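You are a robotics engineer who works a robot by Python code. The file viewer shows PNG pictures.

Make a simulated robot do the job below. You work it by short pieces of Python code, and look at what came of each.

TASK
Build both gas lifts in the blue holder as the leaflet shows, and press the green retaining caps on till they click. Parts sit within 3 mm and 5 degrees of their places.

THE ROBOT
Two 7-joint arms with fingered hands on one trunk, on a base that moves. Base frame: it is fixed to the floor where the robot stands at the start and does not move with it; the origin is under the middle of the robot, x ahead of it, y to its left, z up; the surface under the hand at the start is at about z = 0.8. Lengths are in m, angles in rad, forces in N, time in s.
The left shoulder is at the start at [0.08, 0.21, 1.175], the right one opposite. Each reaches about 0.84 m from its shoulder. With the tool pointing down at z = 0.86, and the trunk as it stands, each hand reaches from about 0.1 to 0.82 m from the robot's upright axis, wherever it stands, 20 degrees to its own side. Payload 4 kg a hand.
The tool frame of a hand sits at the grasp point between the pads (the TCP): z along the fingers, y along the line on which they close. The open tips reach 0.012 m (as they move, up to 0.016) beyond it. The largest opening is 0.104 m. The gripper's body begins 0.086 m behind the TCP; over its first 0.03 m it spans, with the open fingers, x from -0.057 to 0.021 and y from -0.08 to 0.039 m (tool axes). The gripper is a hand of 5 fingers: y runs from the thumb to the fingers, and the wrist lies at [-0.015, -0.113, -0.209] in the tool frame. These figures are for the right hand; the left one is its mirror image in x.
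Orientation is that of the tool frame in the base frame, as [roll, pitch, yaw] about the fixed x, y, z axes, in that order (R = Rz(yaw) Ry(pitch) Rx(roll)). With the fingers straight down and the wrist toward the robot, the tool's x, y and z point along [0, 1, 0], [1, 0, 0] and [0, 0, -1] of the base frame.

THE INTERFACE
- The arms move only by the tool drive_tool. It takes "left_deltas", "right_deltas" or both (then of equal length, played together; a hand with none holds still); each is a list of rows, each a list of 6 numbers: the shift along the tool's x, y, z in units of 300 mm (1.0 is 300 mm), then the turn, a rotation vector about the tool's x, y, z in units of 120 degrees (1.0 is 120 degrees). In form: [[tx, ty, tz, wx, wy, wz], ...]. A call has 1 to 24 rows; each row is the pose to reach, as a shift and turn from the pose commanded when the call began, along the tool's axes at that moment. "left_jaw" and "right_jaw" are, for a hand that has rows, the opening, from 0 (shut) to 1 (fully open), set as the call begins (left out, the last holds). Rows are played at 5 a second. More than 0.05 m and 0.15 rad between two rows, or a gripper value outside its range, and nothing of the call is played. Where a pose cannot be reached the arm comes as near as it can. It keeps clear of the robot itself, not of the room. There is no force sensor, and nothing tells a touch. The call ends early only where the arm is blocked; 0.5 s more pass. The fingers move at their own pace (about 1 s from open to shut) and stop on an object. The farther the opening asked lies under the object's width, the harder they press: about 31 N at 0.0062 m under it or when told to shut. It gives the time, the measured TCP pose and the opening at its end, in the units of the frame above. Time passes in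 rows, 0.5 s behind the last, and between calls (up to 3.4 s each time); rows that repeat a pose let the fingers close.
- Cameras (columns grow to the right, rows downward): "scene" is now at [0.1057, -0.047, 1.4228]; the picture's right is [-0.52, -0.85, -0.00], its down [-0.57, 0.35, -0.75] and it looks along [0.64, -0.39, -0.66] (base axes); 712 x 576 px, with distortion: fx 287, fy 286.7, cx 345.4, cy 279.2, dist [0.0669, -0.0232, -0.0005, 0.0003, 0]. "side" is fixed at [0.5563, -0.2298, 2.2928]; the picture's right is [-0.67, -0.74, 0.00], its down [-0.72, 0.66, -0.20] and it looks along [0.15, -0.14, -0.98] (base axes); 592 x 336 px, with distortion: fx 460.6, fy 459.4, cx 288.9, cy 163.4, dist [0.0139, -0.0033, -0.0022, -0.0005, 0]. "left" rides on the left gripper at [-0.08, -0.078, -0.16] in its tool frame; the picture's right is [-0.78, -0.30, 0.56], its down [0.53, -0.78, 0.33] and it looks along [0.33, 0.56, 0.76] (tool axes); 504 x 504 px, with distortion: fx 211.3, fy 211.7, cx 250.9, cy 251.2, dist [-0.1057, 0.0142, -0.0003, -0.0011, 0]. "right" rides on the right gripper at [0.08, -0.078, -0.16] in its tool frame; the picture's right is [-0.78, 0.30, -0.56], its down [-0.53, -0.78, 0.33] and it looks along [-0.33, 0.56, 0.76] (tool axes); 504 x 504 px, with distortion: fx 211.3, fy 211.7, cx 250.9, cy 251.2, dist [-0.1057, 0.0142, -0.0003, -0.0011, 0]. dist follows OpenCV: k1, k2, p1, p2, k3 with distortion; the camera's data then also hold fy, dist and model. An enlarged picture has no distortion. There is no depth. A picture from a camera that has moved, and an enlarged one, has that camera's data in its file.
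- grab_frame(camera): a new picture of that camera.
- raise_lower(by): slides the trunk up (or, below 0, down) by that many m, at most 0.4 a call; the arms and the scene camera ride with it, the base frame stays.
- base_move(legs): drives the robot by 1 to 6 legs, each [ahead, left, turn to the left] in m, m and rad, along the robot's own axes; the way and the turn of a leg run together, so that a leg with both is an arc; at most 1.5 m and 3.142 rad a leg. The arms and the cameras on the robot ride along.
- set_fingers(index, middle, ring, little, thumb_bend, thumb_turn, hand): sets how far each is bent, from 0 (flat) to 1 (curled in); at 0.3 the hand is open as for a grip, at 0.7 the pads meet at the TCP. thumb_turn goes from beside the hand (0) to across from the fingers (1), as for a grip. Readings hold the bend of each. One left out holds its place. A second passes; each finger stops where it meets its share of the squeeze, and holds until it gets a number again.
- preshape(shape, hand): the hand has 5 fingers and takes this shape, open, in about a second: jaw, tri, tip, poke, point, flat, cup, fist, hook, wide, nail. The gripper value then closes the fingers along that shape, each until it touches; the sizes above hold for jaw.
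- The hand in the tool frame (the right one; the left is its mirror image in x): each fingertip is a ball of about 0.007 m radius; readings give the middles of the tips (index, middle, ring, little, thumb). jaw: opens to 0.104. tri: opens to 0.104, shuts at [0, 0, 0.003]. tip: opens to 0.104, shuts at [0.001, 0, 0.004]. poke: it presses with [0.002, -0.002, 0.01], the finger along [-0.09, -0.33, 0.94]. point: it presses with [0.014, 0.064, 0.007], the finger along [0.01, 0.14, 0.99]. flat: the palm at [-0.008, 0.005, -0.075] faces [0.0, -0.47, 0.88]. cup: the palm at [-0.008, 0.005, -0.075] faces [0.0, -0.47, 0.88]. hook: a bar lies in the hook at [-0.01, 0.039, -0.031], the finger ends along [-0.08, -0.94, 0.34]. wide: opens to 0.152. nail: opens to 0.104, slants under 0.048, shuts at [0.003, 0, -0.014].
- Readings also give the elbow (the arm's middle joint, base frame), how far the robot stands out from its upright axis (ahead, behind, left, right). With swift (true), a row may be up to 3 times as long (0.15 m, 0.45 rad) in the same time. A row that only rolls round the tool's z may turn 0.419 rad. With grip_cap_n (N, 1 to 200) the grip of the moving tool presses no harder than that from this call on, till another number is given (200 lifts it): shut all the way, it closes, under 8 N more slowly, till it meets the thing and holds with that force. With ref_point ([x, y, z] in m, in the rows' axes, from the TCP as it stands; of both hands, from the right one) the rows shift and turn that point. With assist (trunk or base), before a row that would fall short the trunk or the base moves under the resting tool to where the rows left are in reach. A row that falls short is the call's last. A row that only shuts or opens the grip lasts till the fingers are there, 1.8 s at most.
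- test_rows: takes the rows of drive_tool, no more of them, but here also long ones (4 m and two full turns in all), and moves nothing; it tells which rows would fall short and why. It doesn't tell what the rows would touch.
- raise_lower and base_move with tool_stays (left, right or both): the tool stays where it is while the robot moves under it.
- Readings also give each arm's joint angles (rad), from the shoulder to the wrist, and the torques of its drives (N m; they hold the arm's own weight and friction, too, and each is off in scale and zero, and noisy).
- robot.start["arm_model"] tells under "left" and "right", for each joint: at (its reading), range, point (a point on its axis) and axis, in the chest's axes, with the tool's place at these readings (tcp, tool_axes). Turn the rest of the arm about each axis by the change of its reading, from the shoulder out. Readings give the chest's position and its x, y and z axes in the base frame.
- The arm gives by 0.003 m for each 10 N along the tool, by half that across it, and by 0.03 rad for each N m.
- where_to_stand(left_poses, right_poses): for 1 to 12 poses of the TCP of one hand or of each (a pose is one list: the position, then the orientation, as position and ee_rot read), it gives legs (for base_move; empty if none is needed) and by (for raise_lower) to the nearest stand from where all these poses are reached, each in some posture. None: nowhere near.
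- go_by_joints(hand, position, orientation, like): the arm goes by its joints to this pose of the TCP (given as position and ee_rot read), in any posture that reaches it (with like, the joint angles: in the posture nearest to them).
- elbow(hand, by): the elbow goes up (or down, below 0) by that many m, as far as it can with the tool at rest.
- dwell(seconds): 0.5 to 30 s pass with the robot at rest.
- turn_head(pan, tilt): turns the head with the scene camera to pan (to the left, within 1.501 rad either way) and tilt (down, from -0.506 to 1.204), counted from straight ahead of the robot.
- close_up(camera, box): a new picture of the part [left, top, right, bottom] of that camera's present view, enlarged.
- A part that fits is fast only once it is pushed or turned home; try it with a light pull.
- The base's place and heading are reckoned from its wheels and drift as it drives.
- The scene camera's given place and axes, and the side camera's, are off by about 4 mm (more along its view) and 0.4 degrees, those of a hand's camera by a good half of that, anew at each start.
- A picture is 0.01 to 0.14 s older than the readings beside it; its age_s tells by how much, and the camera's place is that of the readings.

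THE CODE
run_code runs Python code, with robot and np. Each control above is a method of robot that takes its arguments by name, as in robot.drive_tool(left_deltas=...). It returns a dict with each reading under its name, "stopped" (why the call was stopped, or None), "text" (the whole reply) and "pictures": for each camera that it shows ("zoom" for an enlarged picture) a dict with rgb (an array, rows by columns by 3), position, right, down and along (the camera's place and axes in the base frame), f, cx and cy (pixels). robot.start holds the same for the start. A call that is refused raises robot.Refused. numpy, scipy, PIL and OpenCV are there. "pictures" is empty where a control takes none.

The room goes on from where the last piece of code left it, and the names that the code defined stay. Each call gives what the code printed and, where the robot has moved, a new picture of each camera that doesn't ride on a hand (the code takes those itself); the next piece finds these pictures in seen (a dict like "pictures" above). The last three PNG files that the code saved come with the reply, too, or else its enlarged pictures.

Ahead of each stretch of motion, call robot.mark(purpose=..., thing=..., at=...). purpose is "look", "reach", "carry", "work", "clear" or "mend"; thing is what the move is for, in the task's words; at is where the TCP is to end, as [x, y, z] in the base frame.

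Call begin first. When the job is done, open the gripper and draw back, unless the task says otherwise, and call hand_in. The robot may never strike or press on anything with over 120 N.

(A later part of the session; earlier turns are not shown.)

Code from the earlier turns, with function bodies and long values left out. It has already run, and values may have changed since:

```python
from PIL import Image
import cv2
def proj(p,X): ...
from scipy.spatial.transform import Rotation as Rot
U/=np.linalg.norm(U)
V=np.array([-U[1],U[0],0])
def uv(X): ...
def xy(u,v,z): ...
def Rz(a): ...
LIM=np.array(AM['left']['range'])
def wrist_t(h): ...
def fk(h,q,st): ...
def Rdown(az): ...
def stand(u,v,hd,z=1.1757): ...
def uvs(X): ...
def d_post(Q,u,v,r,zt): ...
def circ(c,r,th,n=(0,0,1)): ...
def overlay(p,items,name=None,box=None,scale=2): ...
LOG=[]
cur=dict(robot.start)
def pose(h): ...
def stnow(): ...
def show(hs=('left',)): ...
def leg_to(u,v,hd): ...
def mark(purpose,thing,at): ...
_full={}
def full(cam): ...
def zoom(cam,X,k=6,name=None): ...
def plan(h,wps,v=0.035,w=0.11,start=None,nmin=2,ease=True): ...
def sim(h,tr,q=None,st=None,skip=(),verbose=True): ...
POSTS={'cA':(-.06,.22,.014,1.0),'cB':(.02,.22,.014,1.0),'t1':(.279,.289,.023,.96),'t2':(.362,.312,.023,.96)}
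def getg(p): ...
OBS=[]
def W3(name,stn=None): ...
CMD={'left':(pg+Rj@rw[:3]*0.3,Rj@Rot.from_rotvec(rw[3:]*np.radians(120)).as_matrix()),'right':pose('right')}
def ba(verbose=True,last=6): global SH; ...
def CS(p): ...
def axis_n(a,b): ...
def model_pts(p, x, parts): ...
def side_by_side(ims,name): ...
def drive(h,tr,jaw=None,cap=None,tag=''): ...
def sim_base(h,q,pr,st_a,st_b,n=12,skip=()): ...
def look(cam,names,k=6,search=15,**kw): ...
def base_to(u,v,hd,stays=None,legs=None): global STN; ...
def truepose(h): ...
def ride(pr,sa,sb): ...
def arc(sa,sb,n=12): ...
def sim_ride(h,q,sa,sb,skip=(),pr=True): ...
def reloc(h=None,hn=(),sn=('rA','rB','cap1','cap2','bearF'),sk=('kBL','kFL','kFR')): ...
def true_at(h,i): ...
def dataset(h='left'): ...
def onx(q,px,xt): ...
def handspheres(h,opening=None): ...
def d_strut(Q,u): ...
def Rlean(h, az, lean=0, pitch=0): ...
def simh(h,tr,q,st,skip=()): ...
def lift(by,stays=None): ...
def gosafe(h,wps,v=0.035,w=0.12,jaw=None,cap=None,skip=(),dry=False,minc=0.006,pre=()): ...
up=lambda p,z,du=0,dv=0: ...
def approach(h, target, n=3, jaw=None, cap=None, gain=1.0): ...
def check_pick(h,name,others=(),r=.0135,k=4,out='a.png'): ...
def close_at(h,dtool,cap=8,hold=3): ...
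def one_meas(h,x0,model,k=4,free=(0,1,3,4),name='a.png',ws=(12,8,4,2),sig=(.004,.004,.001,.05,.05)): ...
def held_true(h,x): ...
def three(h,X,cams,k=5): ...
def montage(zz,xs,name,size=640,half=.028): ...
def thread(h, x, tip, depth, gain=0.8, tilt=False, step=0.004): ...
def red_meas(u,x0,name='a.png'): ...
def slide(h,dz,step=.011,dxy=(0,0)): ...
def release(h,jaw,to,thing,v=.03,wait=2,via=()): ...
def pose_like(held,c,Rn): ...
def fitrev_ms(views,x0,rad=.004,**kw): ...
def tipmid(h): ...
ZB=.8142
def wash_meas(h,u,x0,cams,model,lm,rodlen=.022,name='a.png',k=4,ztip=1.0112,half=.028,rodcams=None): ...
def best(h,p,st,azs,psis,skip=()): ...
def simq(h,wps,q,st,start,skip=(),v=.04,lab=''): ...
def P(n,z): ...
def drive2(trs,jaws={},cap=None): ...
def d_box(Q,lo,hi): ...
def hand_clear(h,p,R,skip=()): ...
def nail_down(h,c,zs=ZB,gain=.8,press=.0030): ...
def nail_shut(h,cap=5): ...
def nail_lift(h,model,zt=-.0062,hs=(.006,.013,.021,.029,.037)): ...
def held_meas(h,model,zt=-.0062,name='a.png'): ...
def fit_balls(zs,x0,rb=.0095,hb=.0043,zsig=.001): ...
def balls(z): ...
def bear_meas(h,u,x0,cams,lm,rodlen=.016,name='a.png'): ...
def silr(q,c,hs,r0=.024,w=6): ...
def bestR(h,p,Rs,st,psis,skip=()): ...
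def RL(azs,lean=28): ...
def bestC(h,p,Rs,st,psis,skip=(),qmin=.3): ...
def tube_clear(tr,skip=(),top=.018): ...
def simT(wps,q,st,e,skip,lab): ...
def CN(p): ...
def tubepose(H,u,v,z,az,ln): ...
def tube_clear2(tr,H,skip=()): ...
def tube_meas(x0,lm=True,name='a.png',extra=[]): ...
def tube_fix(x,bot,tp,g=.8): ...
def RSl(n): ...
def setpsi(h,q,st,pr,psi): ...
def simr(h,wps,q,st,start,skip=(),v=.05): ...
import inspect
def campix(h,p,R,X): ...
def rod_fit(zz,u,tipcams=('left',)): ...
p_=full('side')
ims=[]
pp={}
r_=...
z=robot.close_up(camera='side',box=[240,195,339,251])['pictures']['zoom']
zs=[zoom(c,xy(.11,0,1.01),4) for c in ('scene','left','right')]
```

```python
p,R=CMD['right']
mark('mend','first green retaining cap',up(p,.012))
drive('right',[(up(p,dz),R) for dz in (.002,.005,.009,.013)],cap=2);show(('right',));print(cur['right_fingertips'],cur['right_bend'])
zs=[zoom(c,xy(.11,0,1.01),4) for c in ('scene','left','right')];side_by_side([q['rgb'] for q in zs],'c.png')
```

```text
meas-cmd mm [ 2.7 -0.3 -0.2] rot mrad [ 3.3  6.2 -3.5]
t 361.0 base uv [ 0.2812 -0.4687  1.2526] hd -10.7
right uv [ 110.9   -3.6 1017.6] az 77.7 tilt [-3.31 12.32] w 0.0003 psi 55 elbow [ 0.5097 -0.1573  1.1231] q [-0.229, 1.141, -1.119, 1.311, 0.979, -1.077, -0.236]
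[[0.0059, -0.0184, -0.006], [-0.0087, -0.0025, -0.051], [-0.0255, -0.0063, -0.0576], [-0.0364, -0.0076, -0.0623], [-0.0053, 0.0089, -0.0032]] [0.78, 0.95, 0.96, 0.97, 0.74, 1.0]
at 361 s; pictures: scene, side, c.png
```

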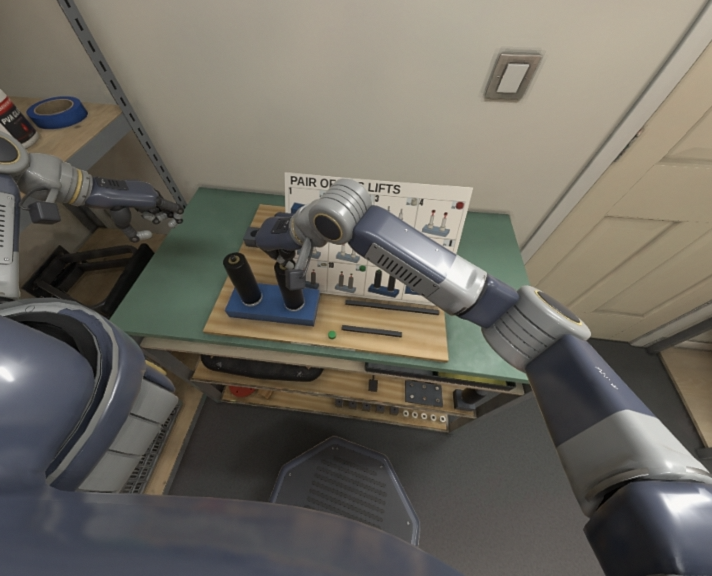

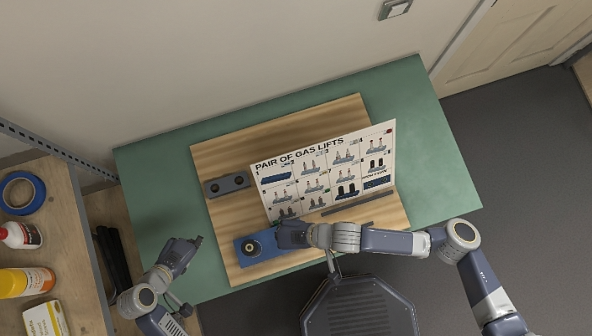

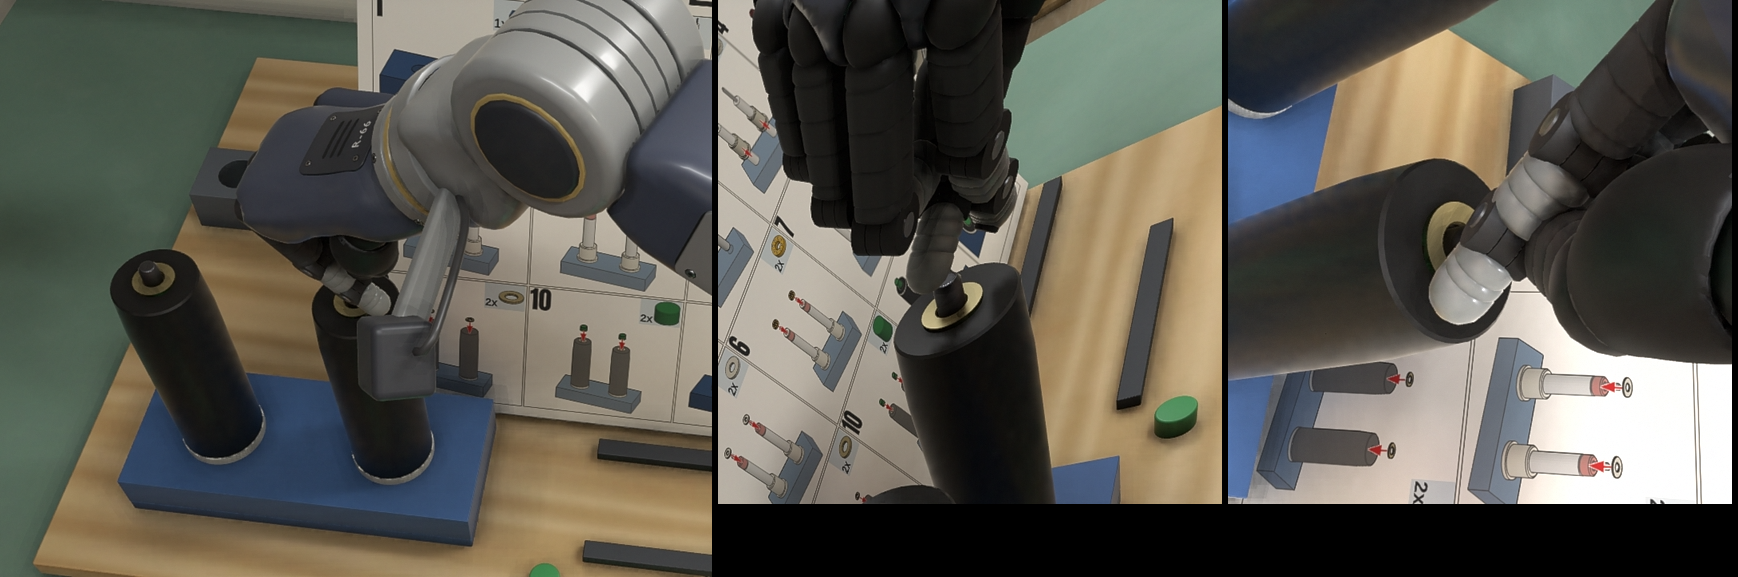

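```python
for n in ('kFL','kFR','kBL','kBR','rA','rB'):print(n,np.round(uv(W3(n))*1000,1))
```

```text
kFL [-54.8 -45.  849. ]
kFR [165.  -44.8 848.9]
kBL [-55.   44.7 849.2]
kBR [164.7  44.8 849.3]
rA [-60.  220.2 848.8]
rB [ 19.9 220.2 848.9]
at 361 s; pictures: none, as the robot has not moved
```

```python
zs_=robot.close_up(camera='side',box=[226,195,325,251])['pictures']['zoom'];zs_['cam']='side';zs_['stn']=0;zs_['shot']=('side',len(LOG))
q=CN(zs_)
def seg(a,b,n=30):return np.array([xy(*(np.array(a)+(np.array(b)-a)*t)) for t in np.linspace(0,1,n)])
sl=np.array([.153,.2645]);sl/=np.linalg.norm(sl);nl=np.array([-sl[1],sl[0]])
lines=[np.r_[seg((-.055,.045,.8492),(.165,.045,.8492),60),seg((.165,.045,.8492),(.165,0,.8492),10)],np.r_[seg((.072,.052,.8145),(.072,.052+sl[0]*.12,.8145+sl[1]*.12)),seg((.072,.052,.8145),(.25,.052,.8145))],(xy(0,0,.999),.0245),(xy(0,0,1.001),.011)]
overlay(q,lines,'a.png',scale=3);
print(np.round(uv(q['position']),3))
```

```text
[ 0.097 -0.067  2.295]
at 361 s; pictures: a.png
```

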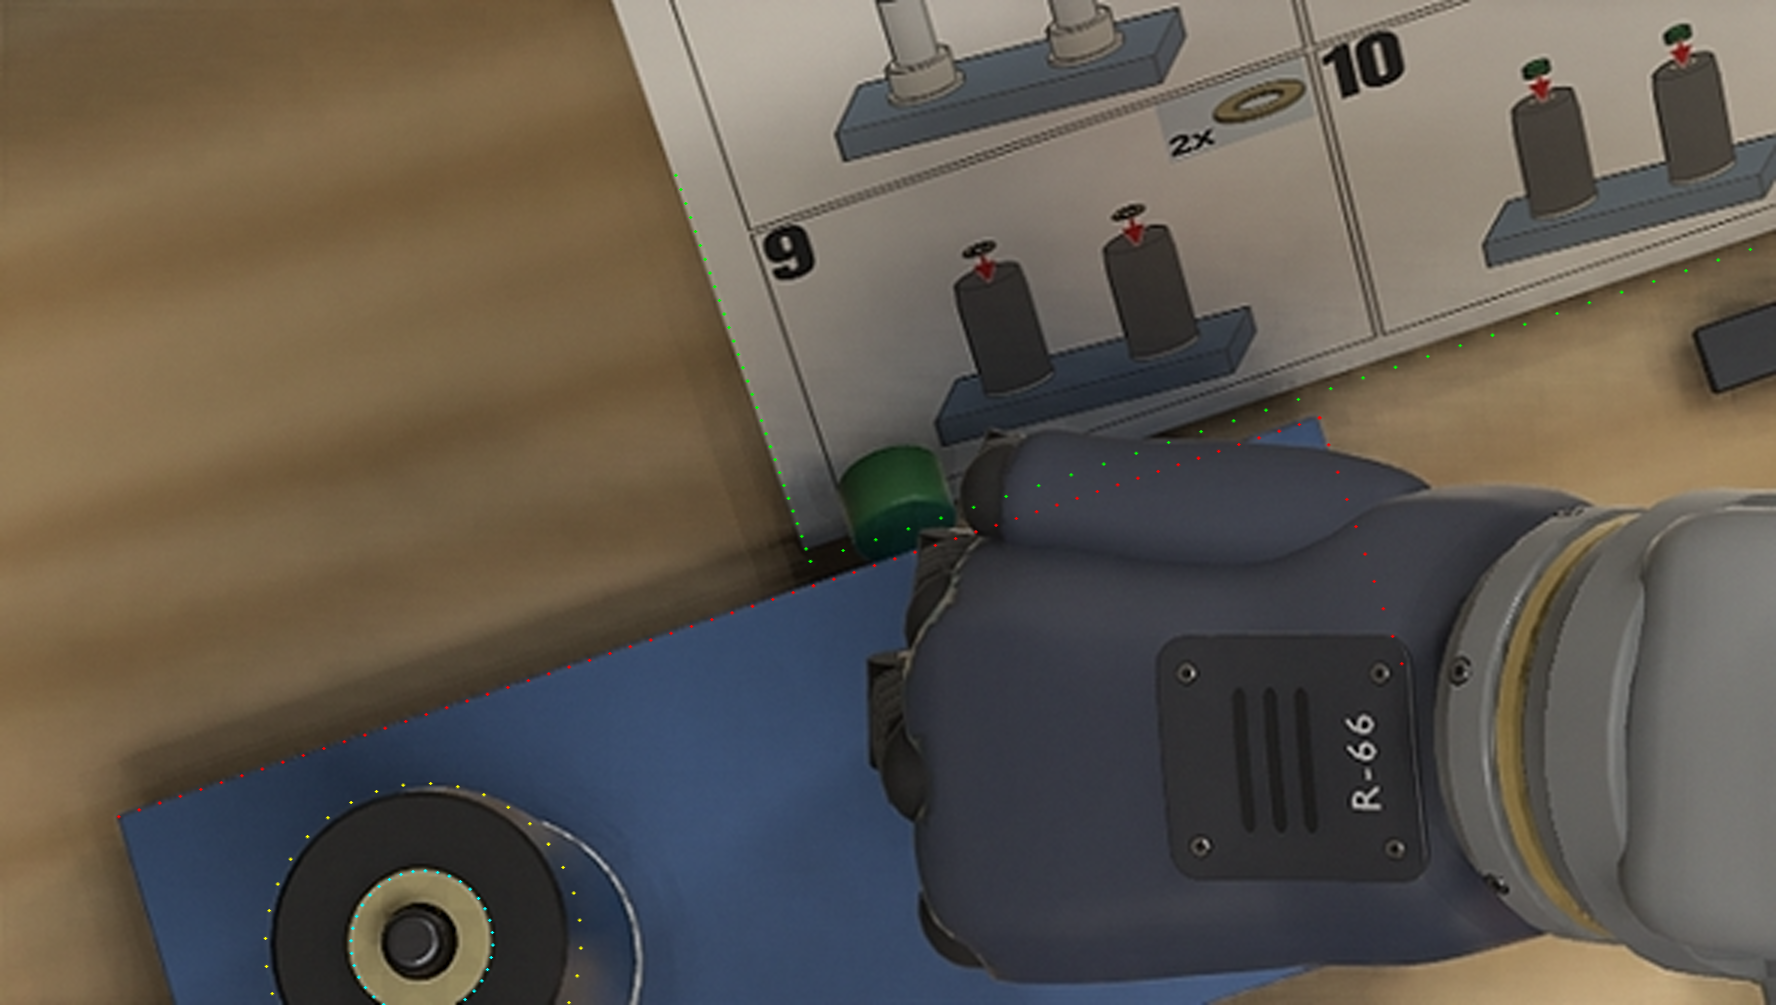

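```python
from scipy.ndimage import map_coordinates, gaussian_filter
def rect(q,v0,ang,us,ss):
    uu,s_=np.meshgrid(us,ss);v=v0+s_*np.cos(ang);z=ZB+s_*np.sin(ang)
    O=xy(0,0,0);X=O+uu[...,None]*U+v[...,None]*V+z[...,None]*np.array([0,0,1.])
    px=proj(q,X.reshape(-1,3));g=np.asarray(q['rgb'],float).mean(2)
    return map_coordinates(g,[px[:,1],px[:,0]],order=1,cval=np.nan).reshape(uu.shape)
look('scene',['cap1','kFR','kFL','rA'],search=8);look('right',['cap1','kFR','kFL'],search=8);ba(False,last=0)
Xl=xy(.23,.075,.853)
qs={'scene':CS(zoom('scene',Xl,5)),'right':CS(zoom('right',Xl,3))}
z=robot.close_up(camera='side',box=[264,180,363,236])['pictures']['zoom'];z['cam']='side';z['stn']=0;z['shot']=('side',len(LOG));qs['side']=CN(z)
us=np.arange(.185,.27,.0003);ss=np.arange(.005,.085,.0003)
def hp(a):a=np.nan_to_num(a,nan=np.nanmean(a));a=gaussian_filter(a,1.5)-gaussian_filter(a,8);return a/a.std()
for pr in (('scene','side'),('right','side')):
    res=[]
    for v0 in np.arange(.048,.058,.0005):
        a,b=[hp(rect(qs[c],v0,np.radians(60),us,ss)) for c in pr]
        m=cv2.matchTemplate(a.astype('f4'),b[:,8:-8].astype('f4'),cv2.TM_CCOEFF_NORMED)[0];res.append((round(float(m.max()),3),round(v0*1000,1),int(m.argmax())-8))
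    print(pr,sorted(res)[::-1][:4])
side_by_side([np.repeat(np.nan_to_num(rect(qs[c],.053,np.radians(60),us,ss))[::-1,:,None],3,2).astype('u1') for c in qs],'a.png')
```

```text
scene cap1 off mm [-0.14  0.12] d 18.38 inl 0.83 
scene kFR off mm [-0.09  0.21] 20 20 
scene kFL off mm [-0.18  0.19] 20 20 
scene rA off mm [-0.16  0.13] d 29.04 inl 0.58 
right cap1 off mm [-1.14  1.72] d 18.18 inl 0.71 
right kFR off mm [-1.18  1.7 ] 20 19 
right kFL off mm [-1.16  1.28] 18 20 
BA n 742 rms px 0.23 frame [ 0.6551 -0.1605 -0.4185] sd [0.3069 0.2991 0.8367]
  out ('right', 55) kFR [ 0.1206 -1.9893]
  out ('right', 64) kBR [-2.6762 -0.6696]
  out ('right', 161) kFR [-4.7827  1.7095]
  out ('right', 161) kFL [1.9287 0.717 ]
('scene', 'side') [(0.976, np.float64(50.5), 1), (0.924, np.float64(50.0), 1), (0.922, np.float64(51.0), 0), (0.794, np.float64(51.5), 0)]
('right', 'side') [(0.987, np.float64(51.0), 1), (0.95, np.float64(50.5), 1), (0.927, np.float64(51.5), 1), (0.82, np.float64(50.0), 1)]
at 361 s; pictures: a.png
```

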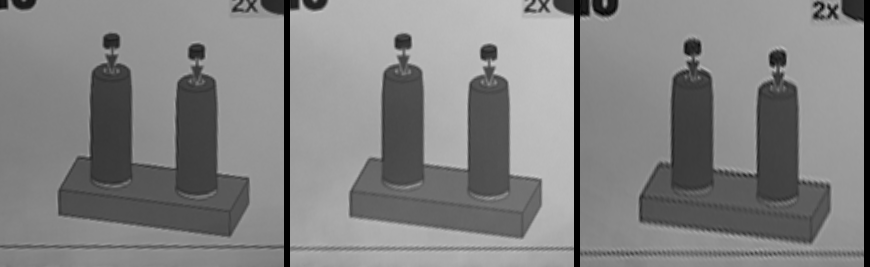

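```python
OBS[:]=[o for o in OBS if o['p']['shot'][1]!=161];ba(False,last=0)
q=CN(zs_);getg(zs_);q=CN(zs_)
def capX(u,vb):return np.r_[xy(u,vb,ZB+(vb-.0507)/.577),0,-1.732]
CAPF=[('sil',.0095,.001,.0105,10),('far',.0093,0.0002),('all',.009,.0118)]
CAPF=[('sil',.0095,.001,.0105,10),('all',.0093,0.0002),('all',.009,.0118)]
ims=[]
for u,vb in((.088,.060),(.0885,.0615)):
    xf=capX(u,vb);cc=proj(q,xf[:3])[0];ims.append(overlay(q,[model_pts(q,xf,CAPF)[0]],box=(cc[0]-45,cc[1]-40,cc[0]+45,cc[1]+50),scale=9))
side_by_side(ims,'a.png')
zs=[zoom(c,pose('right')[0]+[0,0,.06],3) for c in ('left','scene')]
p,R=truepose('right');hs,hr=handspheres('right')
ims=[overlay(CS(z),[np.concatenate([circ(p+R@h_,r_,np.radians(np.arange(0,360,15.)),p+R@h_-CS(z)['position']) for h_,r_ in zip(hs,hr)]),p+np.array(cur['right_fingertips'])@R.T],scale=1.6) for z in zs];side_by_side(ims,'b.png')
```

```text
BA n 734 rms px 0.18 frame [ 0.6551 -0.1605 -0.4186] sd [0.3116 0.3051 0.841 ]
  out ('right', 55) kFR [ 0.1012 -1.9866]
  out ('right', 64) kBR [-2.6647 -0.6586]
at 361 s; pictures: a.png, b.png
```

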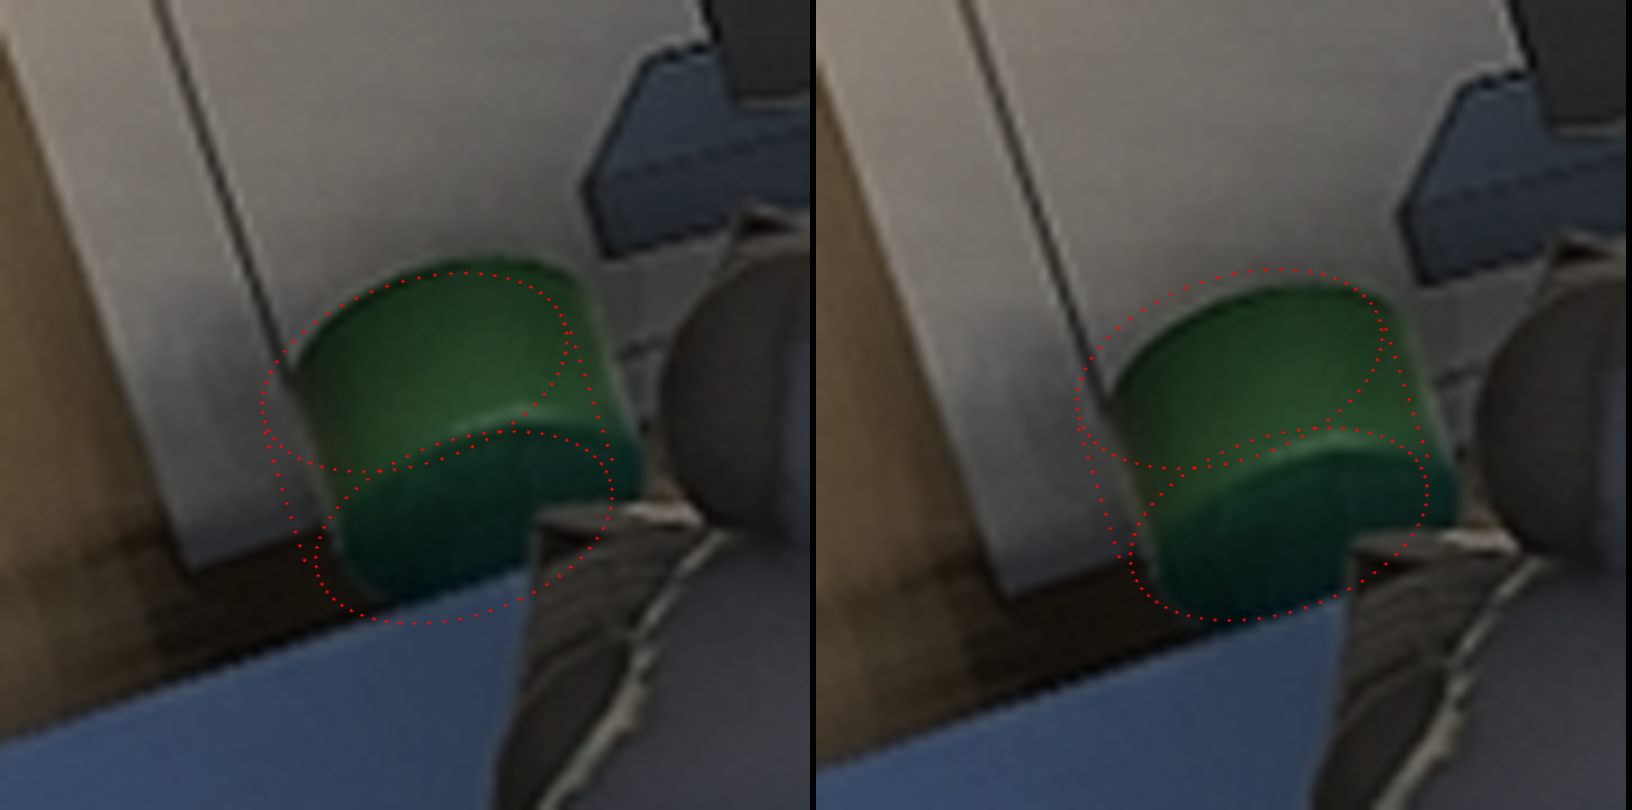

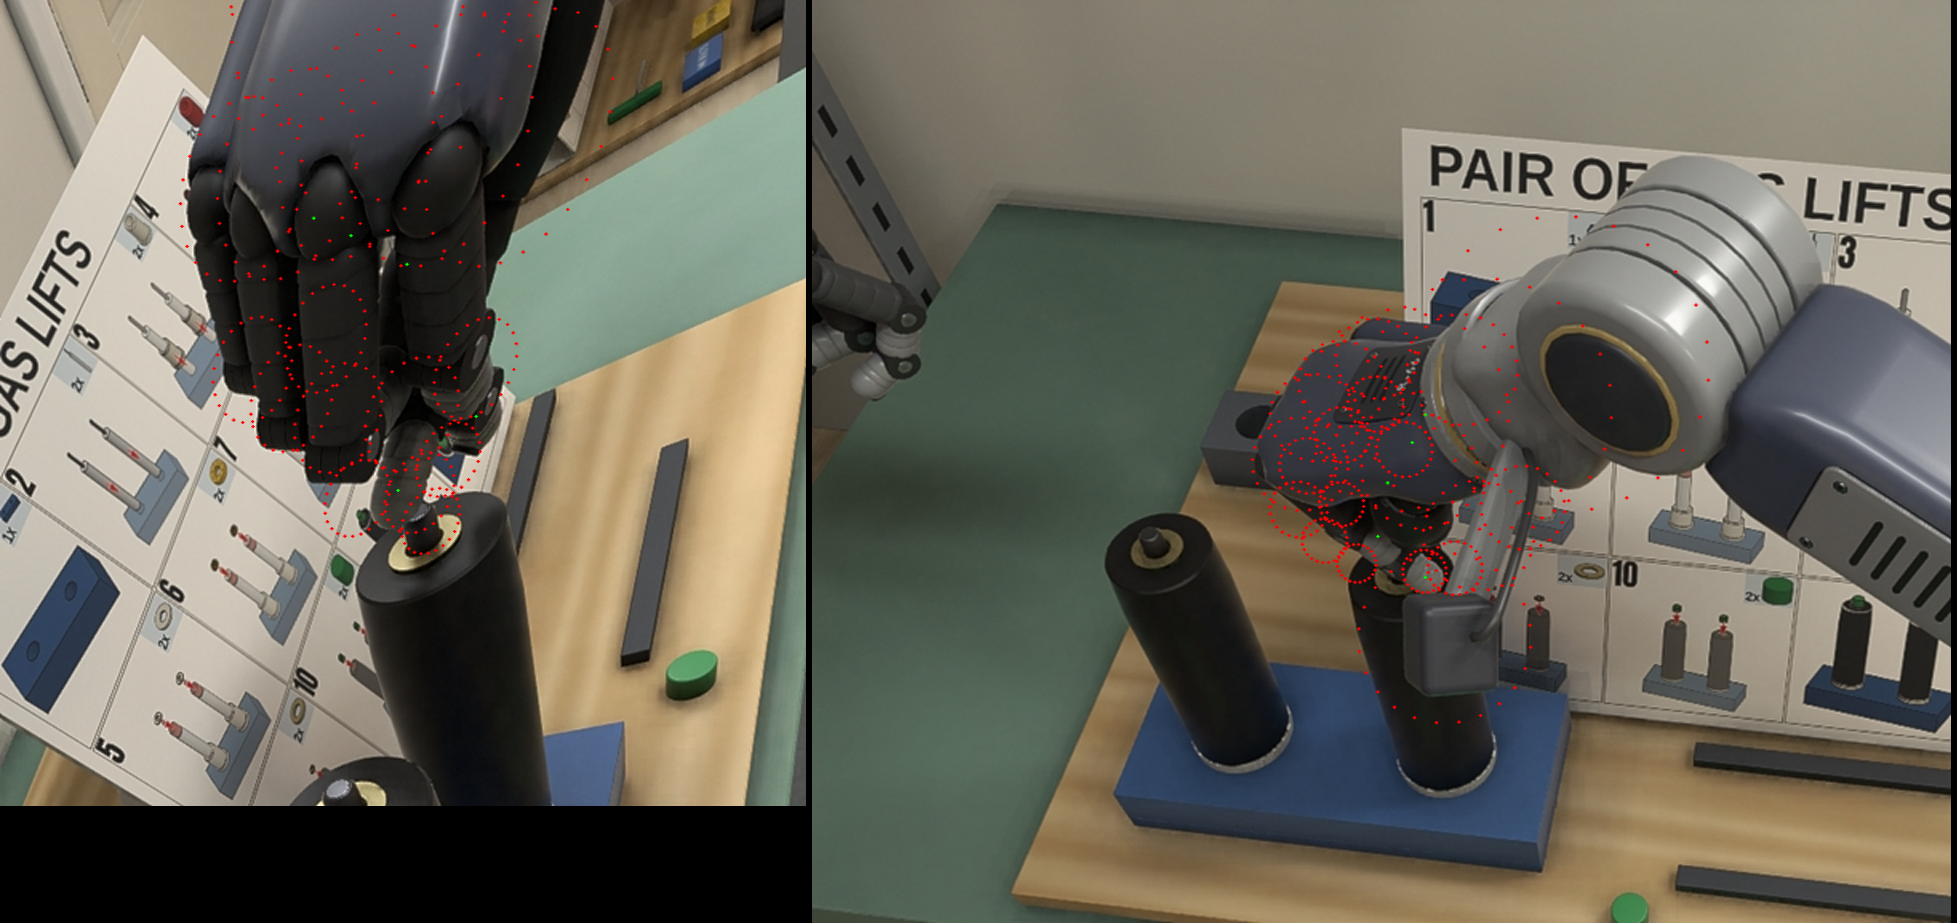

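```python
CAPG=capX(.090,.0603);nG=axis_n(0,-1.732);sG=.5*V+.866*np.array([0,0,1.]);cG=CAPG[:3]+.006*nG
print('cap centre',np.round(uv(cG)*1000,1))
def capsule(a,b,ra,rb,n=5):return [(np.array(a)+(np.array(b)-np.array(a))*t,ra+(rb-ra)*t) for t in np.linspace(0,1,n)]
def fine(yi=.014,yt=-.031):
    M={'itip':[((.001,yi,.004),.007)],'ttip':[((0,yt,.003),.008)],
       'index':capsule((.002,yi+.004,-.002),(.003,yi+.012,-.012),.007,.009,3)+capsule((.003,yi+.012,-.012),(.005,.036,-.035),.009,.01)+capsule((.005,.036,-.035),(.008,.02,-.078),.01,.013),
       'thumb':capsule((0,yt-.004,-.001),(0,yt-.016,-.012),.008,.011,3)+capsule((0,yt-.016,-.012),(.001,-.047,-.05),.011,.02)+capsule((.001,-.047,-.05),(.0,-.035,-.085),.022,.022),
       'middle':capsule((-.01,.022,-.08),(-.01,.022,-.032),.011,.009)+capsule((-.01,.022,-.032),(-.009,-.002,-.035),.009,.008),
       'ring':capsule((-.028,.02,-.08),(-.028,.052,-.048),.011,.009)+capsule((-.028,.052,-.048),(-.028,.06,0),.009,.007),
       'little':capsule((-.046,.014,-.078),(-.045,.043,-.055),.011,.008)+capsule((-.045,.043,-.055),(-.043,.057,-.019),.008,.007),
       'ulnar':capsule((-.044,.008,-.084),(-.042,-.05,-.115),.014,.016,8),'radial':capsule((.006,.015,-.082),(.004,-.05,-.117),.015,.018,8),
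       'wrist':capsule((-.015,-.06,-.13),(-.015,-.113,-.209),.04,.05),'cam':[((.083,-.084,-.168),.024),((.04,-.09,-.175),.012)]}
    return M
def gaps(p,R,M=None,lim=.012):
    out={}
    for k,L in (M or fine()).items():
        Q=uvs(p+np.array([a for a,r in L])@R.T);r=np.array([r for a,r in L])
        rel=Q-[.072,.0507,ZB];a=np.clip(rel[:,0],0,.42);b=np.clip(rel@[0,.5,.866],0,.305);nn=np.clip(rel@[0,-.866,.5],-.003,0)
        dl=np.linalg.norm(rel-np.outer(a,[1,0,0])-np.outer(b,[0,.5,.866])-np.outer(nn,[0,-.866,.5]),axis=1)
        D={'leaf':dl,'hold':d_box(Q,(-.055,-.045,.8),(.165,.0448,.8492)),'board':Q[:,2]-ZB}
        for nm,u in(('A',0),('B',.1096)):D[nm]=np.minimum(d_post(Q,u,0,.0245,.999),d_post(Q,u,0,.006,1.0112))
        for o,d in D.items():
            g=(d-r).min()
            if g<lim:out[k+'-'+o]=round(g*1000,1)
    return out
print(POSTS)
def gpose(az,lam,pit,v=.054,z=.8365,yc=-.008):
    R=Rlean('right',az,lam,pit);return xy(.090,v,z)-R@[.0005,yc,.0035],R
for az,lam,pit in [(90,0,0),(90,-2,0),(93,0,0),(93,-2,0),(95,0,0),(93,0,-3),(93,1.5,0)]:
    p,R=gpose(az,lam,pit);print(az,lam,pit,np.round(uv(p)*1000,1),{k:float(v) for k,v in gaps(p,R).items()})
```

```text
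cap centre [ 90.   55.1 833.8]
{'B': (0.11, 0, 0.025, 1.0), 'A': (0, 0, 0.025, 1.0)}
90 0 0 [ 82.   54.5 840. ] {'itip-leaf': 2.4, 'itip-hold': 1.7, 'ttip-leaf': 0.1, 'ttip-hold': 1.7, 'index-leaf': 7.7, 'index-hold': -1.7, 'thumb-leaf': 2.1, 'thumb-hold': -0.9, 'thumb-B': 8.5, 'middle-leaf': 9.6, 'little-leaf': -1.4, 'ulnar-leaf': -0.5, 'radial-B': 8.4}
90 -2 0 [ 82.   54.4 840. ] {'itip-leaf': 2.4, 'itip-hold': 1.7, 'ttip-leaf': 0.1, 'ttip-hold': 1.7, 'index-leaf': 7.8, 'index-hold': -2.3, 'thumb-leaf': 2.3, 'thumb-hold': -1.4, 'thumb-B': 5.4, 'middle-leaf': 10.9, 'little-leaf': 1.7, 'ulnar-leaf': 2.9, 'radial-B': 4.6, 'wrist-B': 8.0}
93 0 0 [ 82.   54.1 840. ] {'itip-leaf': 3.3, 'itip-hold': 0.5, 'ttip-leaf': -0.9, 'ttip-hold': 2.9, 'index-leaf': 8.7, 'index-hold': -3.3, 'thumb-leaf': 0.9, 'thumb-hold': 1.1, 'thumb-B': 9.9, 'middle-leaf': 10.5, 'little-leaf': 0.7, 'ulnar-leaf': 0.3, 'radial-B': 9.4}
93 -2 0 [ 82.  54. 840.] {'itip-leaf': 3.2, 'itip-hold': 0.6, 'ttip-leaf': -0.9, 'ttip-hold': 2.9, 'index-leaf': 8.8, 'index-hold': -3.8, 'thumb-leaf': 1.0, 'thumb-hold': 0.5, 'thumb-B': 6.9, 'middle-leaf': 11.8, 'little-leaf': 3.5, 'ulnar-leaf': 3.7, 'radial-B': 5.8, 'wrist-B': 10.1}
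95 0 0 [ 82.   53.8 840. ] {'itip-leaf': 3.8, 'itip-hold': -0.2, 'ttip-leaf': -1.6, 'ttip-hold': 3.7, 'index-leaf': 9.3, 'index-hold': -4.3, 'thumb-leaf': 0.1, 'thumb-hold': 2.4, 'thumb-B': 10.8, 'middle-leaf': 11.0, 'little-leaf': 2.3, 'ulnar-leaf': 1.0, 'radial-B': 9.9}
93 0 -3 [ 81.8  54.1 839.6] {'itip-leaf': 2.7, 'itip-hold': 0.6, 'ttip-leaf': -0.3, 'ttip-hold': 2.9, 'index-leaf': 8.2, 'index-hold': -4.0, 'thumb-leaf': 1.6, 'thumb-hold': 1.6, 'thumb-B': 9.2, 'middle-leaf': 10.2, 'little-leaf': 3.2, 'ulnar-leaf': 0.8, 'radial-B': 9.2, 'wrist-B': 11.4, 'cam-B': 11.1}
93 1.5 0 [ 82.   54.2 840. ] {'itip-leaf': 3.3, 'itip-hold': 0.5, 'ttip-leaf': -1.0, 'ttip-hold': 2.9, 'index-leaf': 8.6, 'index-hold': -3.0, 'thumb-leaf': 0.8, 'thumb-hold': 1.5, 'middle-leaf': 9.5, 'little-leaf': -1.2, 'ulnar-leaf': -2.3}
at 361 s; pictures: none, as the robot has not moved
```

```python
pG,RG=gpose(90,-1.5,-2,v=.0552,z=.8377);print(np.round(uv(pG)*1000,1),{k:float(v) for k,v in gaps(pG,RG).items()})
def los(c,X):
    Q=uvs(np.array([X+(c-X)*t for t in np.linspace(.01,1,200)]))
    return {n:round(float(d.min())*1000) for n,d in (('A',d_post(Q,0,0,.0245,.999)),('B',d_post(Q,.1096,0,.0245,.999)),('hold',d_box(Q,(-.055,-.045,.8),(.165,.0448,.8492))))}
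for (u,v,z,az,pit) in [(-.05,-.02,1.06,-48,4),(-.06,-.02,1.06,-35,4),(-.07,-.03,1.05,-30,4),(-.07,-.02,1.06,-25,0),(-.06,-.01,1.07,-40,-5)]:
    R=Rlean('left',az,0,pit);p=xy(u,v,z);c=p+R@[-.08,-.078,-.16]
    print((u,v,z,az,pit),campix('left',p,R,cG),'cam',np.round(uv(c),3),los(c,cG+[0,0,.004]),los(c,xy(.11,.055,.84)))
    simq('left',[(p,R)],np.array(cur['left_joint angles']),stnow(),CMD['left'])
pre=up(pG,.15,0,.045)
q1,e1=simq('right',[(xy(.104,.02,1.04),Rlean('right',82,-8,0)),(xy(.088,.08,1.025),RG),(pre,RG)],np.array(cur['right_joint angles']),stnow(),CMD['right'],skip=('B',))
q2,e2=simq('right',[(pG,RG)],q1,stnow(),e1);print(np.round(q2,2))
for f in (.8,.6,.4,.3,.2,.1):print(f,{k:float(v) for k,v in gaps(pG+(pre-pG)*f,RG).items()})
```

```text
[ 81.9  55.6 840.9] {'itip-leaf': 1.6, 'itip-hold': 2.9, 'ttip-leaf': 0.1, 'ttip-hold': 2.9, 'index-leaf': 7.1, 'index-hold': -1.0, 'thumb-leaf': 2.3, 'thumb-hold': 0.8, 'thumb-B': 7.0, 'middle-leaf': 9.9, 'little-leaf': 1.4, 'ulnar-leaf': 1.3, 'radial-B': 6.6, 'wrist-B': 8.1}
(-0.05, -0.02, 1.06, -48, 4) [311. 244. 453.] cam [-0.063 -0.139  1.214] {'A': 12, 'B': 25, 'hold': 4} {'A': 21, 'B': 12, 'hold': 5}
    rows 5 err 0.000 lim j0 0.22 psi 46 {'A': 49, 'hA': 49}
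(-0.06, -0.02, 1.06, -35, 4) [331. 235. 448.] cam [-0.045 -0.139  1.214] {'A': 18, 'B': 23, 'hold': 4} {'A': 27, 'B': 10, 'hold': 5}
    rows 5 err 0.000 lim j0 0.16 psi 45 {}
(-0.07, -0.03, 1.05, -30, 4) [336. 225. 443.] cam [-0.045 -0.147  1.204] {'A': 20, 'B': 22, 'hold': 4} {'A': 29, 'B': 9, 'hold': 4}
    rows 5 err 0.000 lim j0 0.09 psi 44 {'A': 49, 'hA': 49}
(-0.07, -0.02, 1.06, -25, 0) [344. 221. 443.] cam [-0.03  -0.125  1.22 ] {'A': 20, 'B': 22, 'hold': 4} {'A': 30, 'B': 9, 'hold': 5}
    rows 6 err 0.000 lim j0 0.16 psi 48 {}
(-0.06, -0.01, 1.07, -40, -5) [318. 221. 454.] cam [-0.04  -0.11   1.236] {'A': 15, 'B': 25, 'hold': 5} {'A': 26, 'B': 12, 'hold': 6}
    rows 5 err 0.000 lim j0 0.29 psi 51 {}
    rows 6 err 0.038 lim j3 0.28 psi 52 {'leaf': 49, 'hleaf': 20}
    rows 6 err 0.035 lim j3 0.28 psi 48 {'leaf': 9, 'B': -18, 'A': 33, 'hleaf': -9, 'hB': 3, 'hA': 32}
[-0.62  1.14 -0.89  0.32  1.35 -0.98 -1.11]
0.8 {}
0.6 {}
0.4 {}
0.3 {'itip-leaf': 11.8, 'ttip-leaf': 10.9, 'little-leaf': 11.2}
0.2 {'itip-leaf': 8.3, 'ttip-leaf': 7.3, 'thumb-leaf': 9.5, 'little-leaf': 7.9, 'ulnar-leaf': 8.5}
0.1 {'itip-leaf': 4.9, 'itip-hold': 7.6, 'ttip-leaf': 3.7, 'ttip-hold': 8.1, 'index-leaf': 10.2, 'index-hold': 8.5, 'thumb-leaf': 5.9, 'thumb-hold': 9.7, 'thumb-B': 11.5, 'little-leaf': 4.5, 'ulnar-leaf': 4.9, 'radial-B': 11.1}
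at 361 s; pictures: none, as the robot has not moved
```

```python
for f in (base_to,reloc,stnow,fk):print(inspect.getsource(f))
print(stnow(),LIM)
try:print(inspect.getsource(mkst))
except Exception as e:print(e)
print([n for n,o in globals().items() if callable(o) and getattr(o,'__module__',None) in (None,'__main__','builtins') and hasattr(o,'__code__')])
```

```text
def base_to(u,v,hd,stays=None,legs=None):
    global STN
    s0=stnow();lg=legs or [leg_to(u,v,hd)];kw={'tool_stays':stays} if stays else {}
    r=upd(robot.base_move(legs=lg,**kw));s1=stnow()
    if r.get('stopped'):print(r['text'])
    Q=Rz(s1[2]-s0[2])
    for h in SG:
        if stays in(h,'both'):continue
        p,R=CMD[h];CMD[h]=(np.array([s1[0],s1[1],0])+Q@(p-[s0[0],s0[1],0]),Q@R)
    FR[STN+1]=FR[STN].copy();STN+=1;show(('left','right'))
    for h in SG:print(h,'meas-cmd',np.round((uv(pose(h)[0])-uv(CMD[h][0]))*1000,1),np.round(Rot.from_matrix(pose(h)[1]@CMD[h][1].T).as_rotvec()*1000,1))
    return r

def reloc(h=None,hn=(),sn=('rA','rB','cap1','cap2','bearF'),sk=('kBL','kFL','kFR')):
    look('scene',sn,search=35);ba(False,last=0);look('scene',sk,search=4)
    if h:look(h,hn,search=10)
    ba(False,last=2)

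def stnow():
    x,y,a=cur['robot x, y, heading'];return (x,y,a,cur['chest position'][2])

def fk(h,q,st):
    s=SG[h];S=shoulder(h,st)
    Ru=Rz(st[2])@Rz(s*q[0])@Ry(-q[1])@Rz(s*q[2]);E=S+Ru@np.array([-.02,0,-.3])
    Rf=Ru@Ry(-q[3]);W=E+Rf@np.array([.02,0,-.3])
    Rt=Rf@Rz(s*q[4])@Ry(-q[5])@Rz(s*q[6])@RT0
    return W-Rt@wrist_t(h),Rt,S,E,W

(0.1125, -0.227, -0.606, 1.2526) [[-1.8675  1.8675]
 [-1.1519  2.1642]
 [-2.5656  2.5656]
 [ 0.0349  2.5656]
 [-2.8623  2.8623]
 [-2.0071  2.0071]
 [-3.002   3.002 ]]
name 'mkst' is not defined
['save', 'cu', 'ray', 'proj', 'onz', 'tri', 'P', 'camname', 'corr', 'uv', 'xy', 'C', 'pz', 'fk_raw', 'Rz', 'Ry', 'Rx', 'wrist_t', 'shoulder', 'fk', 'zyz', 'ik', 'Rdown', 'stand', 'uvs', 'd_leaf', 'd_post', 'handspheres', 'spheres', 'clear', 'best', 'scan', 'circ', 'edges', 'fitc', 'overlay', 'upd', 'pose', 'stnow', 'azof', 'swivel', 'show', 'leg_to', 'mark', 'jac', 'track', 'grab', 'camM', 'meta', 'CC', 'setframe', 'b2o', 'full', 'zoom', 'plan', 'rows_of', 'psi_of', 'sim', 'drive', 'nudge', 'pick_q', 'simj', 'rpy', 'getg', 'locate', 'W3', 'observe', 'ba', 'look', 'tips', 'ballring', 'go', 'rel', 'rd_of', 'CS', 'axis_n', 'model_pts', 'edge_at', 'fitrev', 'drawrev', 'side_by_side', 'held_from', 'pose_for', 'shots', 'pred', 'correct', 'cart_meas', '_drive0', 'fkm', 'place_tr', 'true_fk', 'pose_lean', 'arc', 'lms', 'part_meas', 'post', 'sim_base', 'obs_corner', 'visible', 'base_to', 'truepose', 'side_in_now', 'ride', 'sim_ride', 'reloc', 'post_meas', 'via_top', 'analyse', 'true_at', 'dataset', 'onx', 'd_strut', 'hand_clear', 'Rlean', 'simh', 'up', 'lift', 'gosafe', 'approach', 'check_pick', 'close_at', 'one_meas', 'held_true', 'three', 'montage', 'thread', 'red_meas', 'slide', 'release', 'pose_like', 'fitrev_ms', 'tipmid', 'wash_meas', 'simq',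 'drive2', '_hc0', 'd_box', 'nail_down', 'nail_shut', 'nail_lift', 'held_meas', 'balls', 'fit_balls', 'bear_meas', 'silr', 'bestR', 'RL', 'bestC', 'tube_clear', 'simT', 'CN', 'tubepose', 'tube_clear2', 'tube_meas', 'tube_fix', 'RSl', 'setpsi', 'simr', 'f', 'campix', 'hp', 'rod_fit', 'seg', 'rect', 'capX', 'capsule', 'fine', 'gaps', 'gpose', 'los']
at 361 s; pictures: none, as the robot has not moved
```

```python
HG=(RG.T@(CAPG[:3]-pG),RG.T@nG);print(HG)
def Rroll(yaw):
    # cap level; yaw about the vertical from the unrolled grip
    R1=Rot.from_rotvec(np.cross(nG,[0,0,1.])/np.linalg.norm(np.cross(nG,[0,0,1.]))*np.arccos(nG[2])).as_matrix()@RG
    return Rz(np.radians(yaw))@R1
for yaw in (0,-90,-120,-150,-180):
    R=Rroll(yaw);print(yaw,'z',np.round([R[:,2]@U,R[:,2]@V,R[2,2]],2),'y',np.round([R[:,1]@U,R[:,1]@V,R[2,1]],2),'wrist',np.round(uv(xy(.11,0,1.02)+R@wrist_t('right')),3),'cam',np.round(uv(xy(.11,0,1.02)+R@[.08,-.078,-.16]),3))
```

```text
(array([-0.0044, -0.0078,  0.0105]), array([ 0.8526, -0.0182, -0.5222]))
0 z [ 0.03 -0.85 -0.52] y [-1.   -0.03 -0.02] wrist [0.216 0.189 1.118] cam [0.182 0.097 1.173]
-90 z [-0.85 -0.03 -0.52] y [-0.03  1.   -0.02] wrist [ 0.299 -0.106  1.118] cam [ 0.207 -0.072  1.173]
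-120 z [-0.76  0.4  -0.52] y [ 0.47  0.88 -0.02] wrist [ 0.221 -0.186  1.118] cam [ 0.158 -0.111  1.173]
-150 z [-0.46  0.72 -0.52] y [ 0.85  0.53 -0.02] wrist [ 0.113 -0.217  1.118] cam [ 0.096 -0.12   1.173]
-180 z [-0.03  0.85 -0.52] y [ 1.    0.03 -0.02] wrist [ 0.004 -0.189  1.118] cam [ 0.038 -0.097  1.173]
at 361 s; pictures: none, as the robot has not moved
```

```python
s0=stnow();pre=up(pG,.19,0,.04)
Rl=Rlean('left',-40,0,-3);pl=xy(-.06,-.01,1.07)
def placeB(yaw,z=1.02):
    R=Rroll(yaw);return xy(.1092,0,z)-R@HG[0],R
def Rmix(Ra,Rb,f):return Rot.from_rotvec(Rot.from_matrix(Rb@Ra.T).as_rotvec()*f).as_matrix()@Ra
def dry(S,yaw=-80):
    s1=stand(*S,z=s0[3]);print('STAND',S)
    a=ride((pre,RG),s1,s0);b=ride((pl,Rl),s1,s0);print('  before ride',np.round(uv(a[0]),3),np.round(uv(b[0]),3))
    qr,_=simq('right',[(up(CMD['right'][0],.022,.004,.01),Rmix(CMD['right'][1],a[1],.15)),a],np.array(cur['right_joint angles']),s0,CMD['right'],skip=('B',),lab='R go')
    ql,_=simq('left',[b],np.array(cur['left_joint angles']),s0,CMD['left'],lab='L go')
    sim_ride('right',qr,s0,s1,pr=False);sim_ride('left',ql,s0,s1,pr=False)
    q,e=simq('right',[(pG,RG)],qr,s1,(pre,RG),lab='down');print('     ',np.round(q,2))
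    pB,RB=placeB(yaw)
    q,e=simq('right',[(up(pG,.08,0,.015),RG),(up(pG,.19,0,.012),RG),(xy(.11,.025,1.05),Rmix(RG,RB,.55)),(pB,RB)],q,s1,e,lab='turn',skip=('B',));print('     ',np.round(q,2))
    R1=Rdown(55)
    q,e=simq('right',[(up(pB,.03,.03,-.01),RB),(xy(.22,-.07,.97),Rmix(RB,R1,.7)),(P('cap1',.827),R1)],q,s1,e,lab='cap1',skip=('B',));print('     ',np.round(q,2))
    q,e=simq('right',[(xy(.19,-.08,.98),R1),(xy(.09,-.05,1.055),Rdown(50)),(xy(0,0,1.025),Rdown(45))],q,s1,e,lab='A',skip=('A',));print('     ',np.round(q,2))
for S in [(.20,-.46,-10),(.21,-.46,-4),(.18,-.46,-10.7)]:dry(S)
```

```text
STAND (0.2, -0.46, -10)
  before ride [0.17  0.088 1.031] [ 0.027 -0.015  1.07 ]
   R go rows 5 err 0.000 lim j3 0.45 psi 54 {'leaf': 49, 'hleaf': 49}
   L go rows 7 err 0.000 lim j0 0.30 psi 52 {'A': 44, 'hA': 44}
right ride {'leaf': 0.043, 'B': 0.058, 'A': 0.08}
left ride {'shelf': 0.068, 'B': 0.068, 'A': 0.058}
   down rows 7 err 0.000 lim j3 0.46 psi 52 {'leaf': -9, 'B': 3, 'A': 32, 'hleaf': -9, 'hB': 3, 'hA': 32}
      [-0.4   1.07 -1.    0.5   1.4  -1.03 -1.13]
   turn rows 22 err 0.000 lim j3 0.49 psi 28 {'leaf': -3, 'A': 36, 'hleaf': -3, 'hA': 36}
      [ 0.18  0.61 -0.9   1.59  0.97 -0.92  0.75]
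   cap1 rows 15 err 0.000 lim j5 0.68 psi 33 {}
      [ 0.53  0.48 -1.41  1.62  0.62 -1.06 -0.25]
   A rows 12 err 0.000 lim j5 0.48 psi 51 {'B': 40, 'hB': 40}
      [-0.46  1.19 -1.    1.16  0.69 -1.3   0.43]
STAND (0.21, -0.46, -4)
  before ride [0.219 0.098 1.031] [0.066 0.01  1.07 ]
   R go rows 6 err 0.000 lim j3 0.63 psi 53 {'leaf': 39, 'hleaf': 39}
   L go rows 8 err 0.000 lim j0 0.33 psi 54 {'A': 41, 'hA': 41}
right ride {'leaf': 0.038, 'B': 0.064, 'A': 0.08}
left ride {'shelf': 0.065, 'B': 0.058, 'A': 0.058}
   down rows 7 err 0.000 lim j3 0.63 psi 51 {'leaf': -9, 'B': 3, 'A': 32, 'hleaf': -9, 'hB': 3, 'hA': 32}
      [-0.24  1.01 -1.03  0.66  1.33 -1.03 -1.02]
   turn rows 22 err 0.000 lim j3 0.65 psi 24 {'leaf': -3, 'A': 36, 'hleaf': -3, 'hA': 36}
      [ 0.28  0.53 -0.88  1.68  0.9  -0.95  0.78]
   cap1 rows 15 err 0.000 lim j3 0.61 psi 24 {}
      [ 0.69  0.34 -1.4   1.69  0.52 -1.12 -0.3 ]
   A rows 12 err 0.000 lim j5 0.41 psi 48 {'B': 40, 'hB': 40}
      [-0.38  1.14 -0.95  1.23  0.62 -1.36  0.46]
STAND (0.18, -0.46, -10.7)
  before ride [0.184 0.087 1.031] [ 0.042 -0.019  1.07 ]
   R go rows 5 err 0.000 lim j3 0.51 psi 54 {}
   L go rows 7 err 0.000 lim j0 0.29 psi 52 {'A': 42, 'hA': 42}
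right ride {'leaf': 0.043, 'B': 0.058, 'A': 0.08}
left ride {'shelf': 0.051, 'B': 0.062, 'A': 0.058}
   down rows 7 err 0.000 lim j3 0.52 psi 52 {'leaf': -9, 'B': 3, 'A': 32, 'hleaf': -9, 'hB': 3, 'hA': 32}
      [-0.35  1.05 -1.02  0.55  1.39 -1.05 -1.14]
   turn rows 22 err 0.000 lim j3 0.54 psi 28 {'leaf': -3, 'A': 36, 'hleaf': -3, 'hA': 36}
      [ 0.22  0.6  -0.9   1.6   1.02 -0.94  0.7 ]
   cap1 rows 15 err 0.000 lim j5 0.65 psi 32 {}
      [ 0.59  0.45 -1.41  1.63  0.65 -1.08 -0.33]
   A rows 12 err 0.000 lim j5 0.47 psi 51 {'B': 40, 'hB': 40}
      [-0.41  1.16 -1.    1.22  0.7  -1.32  0.41]
at 361 s; pictures: none, as the robot has not moved
```

```python
S6=(.20,-.46,-5);s1=stand(*S6,z=s0[3])
a=(xy(.098,.03,1.042),Rmix(CMD['right'][1],RG,.8))
trR=plan('right',[(up(CMD['right'][0],.014,-.002,.006),Rmix(CMD['right'][1],RG,.2)),a],v=.02,start=CMD['right']);trL=plan('left',[(pl,Rl)],v=.03,start=CMD['left'])
qr=sim('right',trR,skip=('B',));ql=sim('left',trL);print(len(trR),len(trL))
qr=sim_base('right',qr,a,s0,s1);ql=sim_base('left',ql,(pl,Rl),s0,s1)
print(leg_to(*S6))
assert qr[3]>.3
mark('mend','first green retaining cap',a[0])
drive2({'right':trR,'left':trL})
base_to(*S6,stays='both')
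look('scene',['cap1','rA'],search=25);ba(False,last=0);look('scene',['kFL','kFR'],search=6);look('left',['kFL','kFR','cap1'],search=10);look('right',['cap1','kFR','kFL'],search=10);ba(False,last=3)
zs=[zoom(c,cG,6) for c in ('left','right','scene')];side_by_side([z['rgb'] for z in zs],'a.png')
```

```text
rows 4 err 0.0000 lim 0.73 psi 55 q [-0.44  1.36 -1.    0.76  1.34 -1.24 -0.68] {'A': 0.061}
rows 6 err 0.0000 lim 0.27 psi 50 q [ 1.59  1.13 -1.01  1.74  1.48 -1.64 -0.51] {'A': 0.059}
4 6
base err 0.0000 psi 53 [-0.04  1.23 -1.02  1.2   1.3  -1.35 -0.58] {'B': 0.03, 'A': 0.065}
base err 0.0000 psi 54 [ 1.34  1.14 -1.09  1.9   1.4  -1.56 -0.21] {'shelf': 0.057, 'A': 0.06}
[-0.002491591537554718, 0.08179849148012755, 0.10010127785757383]
right meas-cmd [ 1.8  0.5 -1.3]
left meas-cmd [ 1.4 -1.4  0.3]
t 362.7 base uv [ 0.2813 -0.4687  1.2521] hd -10.7
right uv [  99.8   30.5 1040.7] az 87.3 tilt [0.6  3.58] w 0.0003 psi 55 elbow [ 0.4524 -0.1409  1.1723] q [-0.415, 1.339, -0.993, 0.822, 1.316, -1.246, -0.651]
left uv [ -58.6  -11.4 1070.3] az -40.1 tilt [-1.88 -2.06] w 0.0325 psi 49 elbow [-0.177  -0.3264  1.1108] q [1.606, 1.114, -1.0, 1.775, 1.482, -1.655, -0.499]
t 365.2 base uv [ 0.1968 -0.456   1.253 ] hd -4.8
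left uv [ -62.5  -13.3 1069.9] az -39.9 tilt [-2.04 -2.44] w 0.0325 psi 54 elbow [-0.2666 -0.2976  1.115 ] q [1.354, 1.133, -1.086, 1.936, 1.398, -1.567, -0.194]
right uv [  97.5   29.8 1042.6] az 87.6 tilt [0.81 3.52] w 0.0003 psi 53 elbow [ 0.4499 -0.1215  1.1381] q [-0.017, 1.215, -1.023, 1.237, 1.304, -1.351, -0.56]
left meas-cmd [-2.5 -3.3 -0.1] [2.9 1.4 1. ]
right meas-cmd [-0.5 -0.2  0.6] [-0.4  2.9  3.1]
scene cap1 off mm [ 0.14 -0.34] d 18.36 inl 0.81 
scene rA off mm [ 0.25 -0.34] d 29.08 inl 1.00 
BA n 736 rms px 0.18 frame [ 0.6549 -0.1605 -0.4189] sd [0.6629 0.7903 1.3012]
  out ('right', 55) kFR [ 0.1012 -1.9866]
  out ('right', 64) kBR [-2.6646 -0.6586]
scene kFL off mm [-0.06 -0.1 ] 20 20 
scene kFR off mm [0.51 0.09] 20 14 
left kFL off mm [ 1.19 -0.44] 13 20 
left kFR off mm [0.75 0.2 ] 19 20 
left cap1 off mm [ 0.75 -0.38] d 17.81 inl 0.78 
right cap1 off mm [ 0.62 -0.45] d 18.18 inl 0.60 
right kFR off mm [ 0.74 -0.54] 20 20 
right kFL off mm [ 1.3  -1.42] 3 20 REJ
BA n 743 rms px 0.19 frame [ 0.6545 -0.1609 -0.4186] sd [0.5278 0.5805 1.1252]
('left', 164) true-given (tool axes) [ 3.1 -1.6 -0.4] true cam in read tool [ -78.4  -77.4 -160.2] rot [-0.  -0.3  0.2]
('right', 164) true-given (tool axes) [-1.2  3.  -0.4] true cam in read tool [  80.8  -76.4 -158.3] rot [-0.1  0.1  0. ]
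('scene', 164) [ 0.1   0.08 -0.03 -0.04  0.31 -0.16]
  out ('right', 55) kFR [ 0.1115 -1.9821]
  out ('right', 64) kBR [-2.655  -0.6534]
  out ('left', 164) kFR [ 1.7106 -0.0043]
at 365 s; pictures: scene, side, a.png
```

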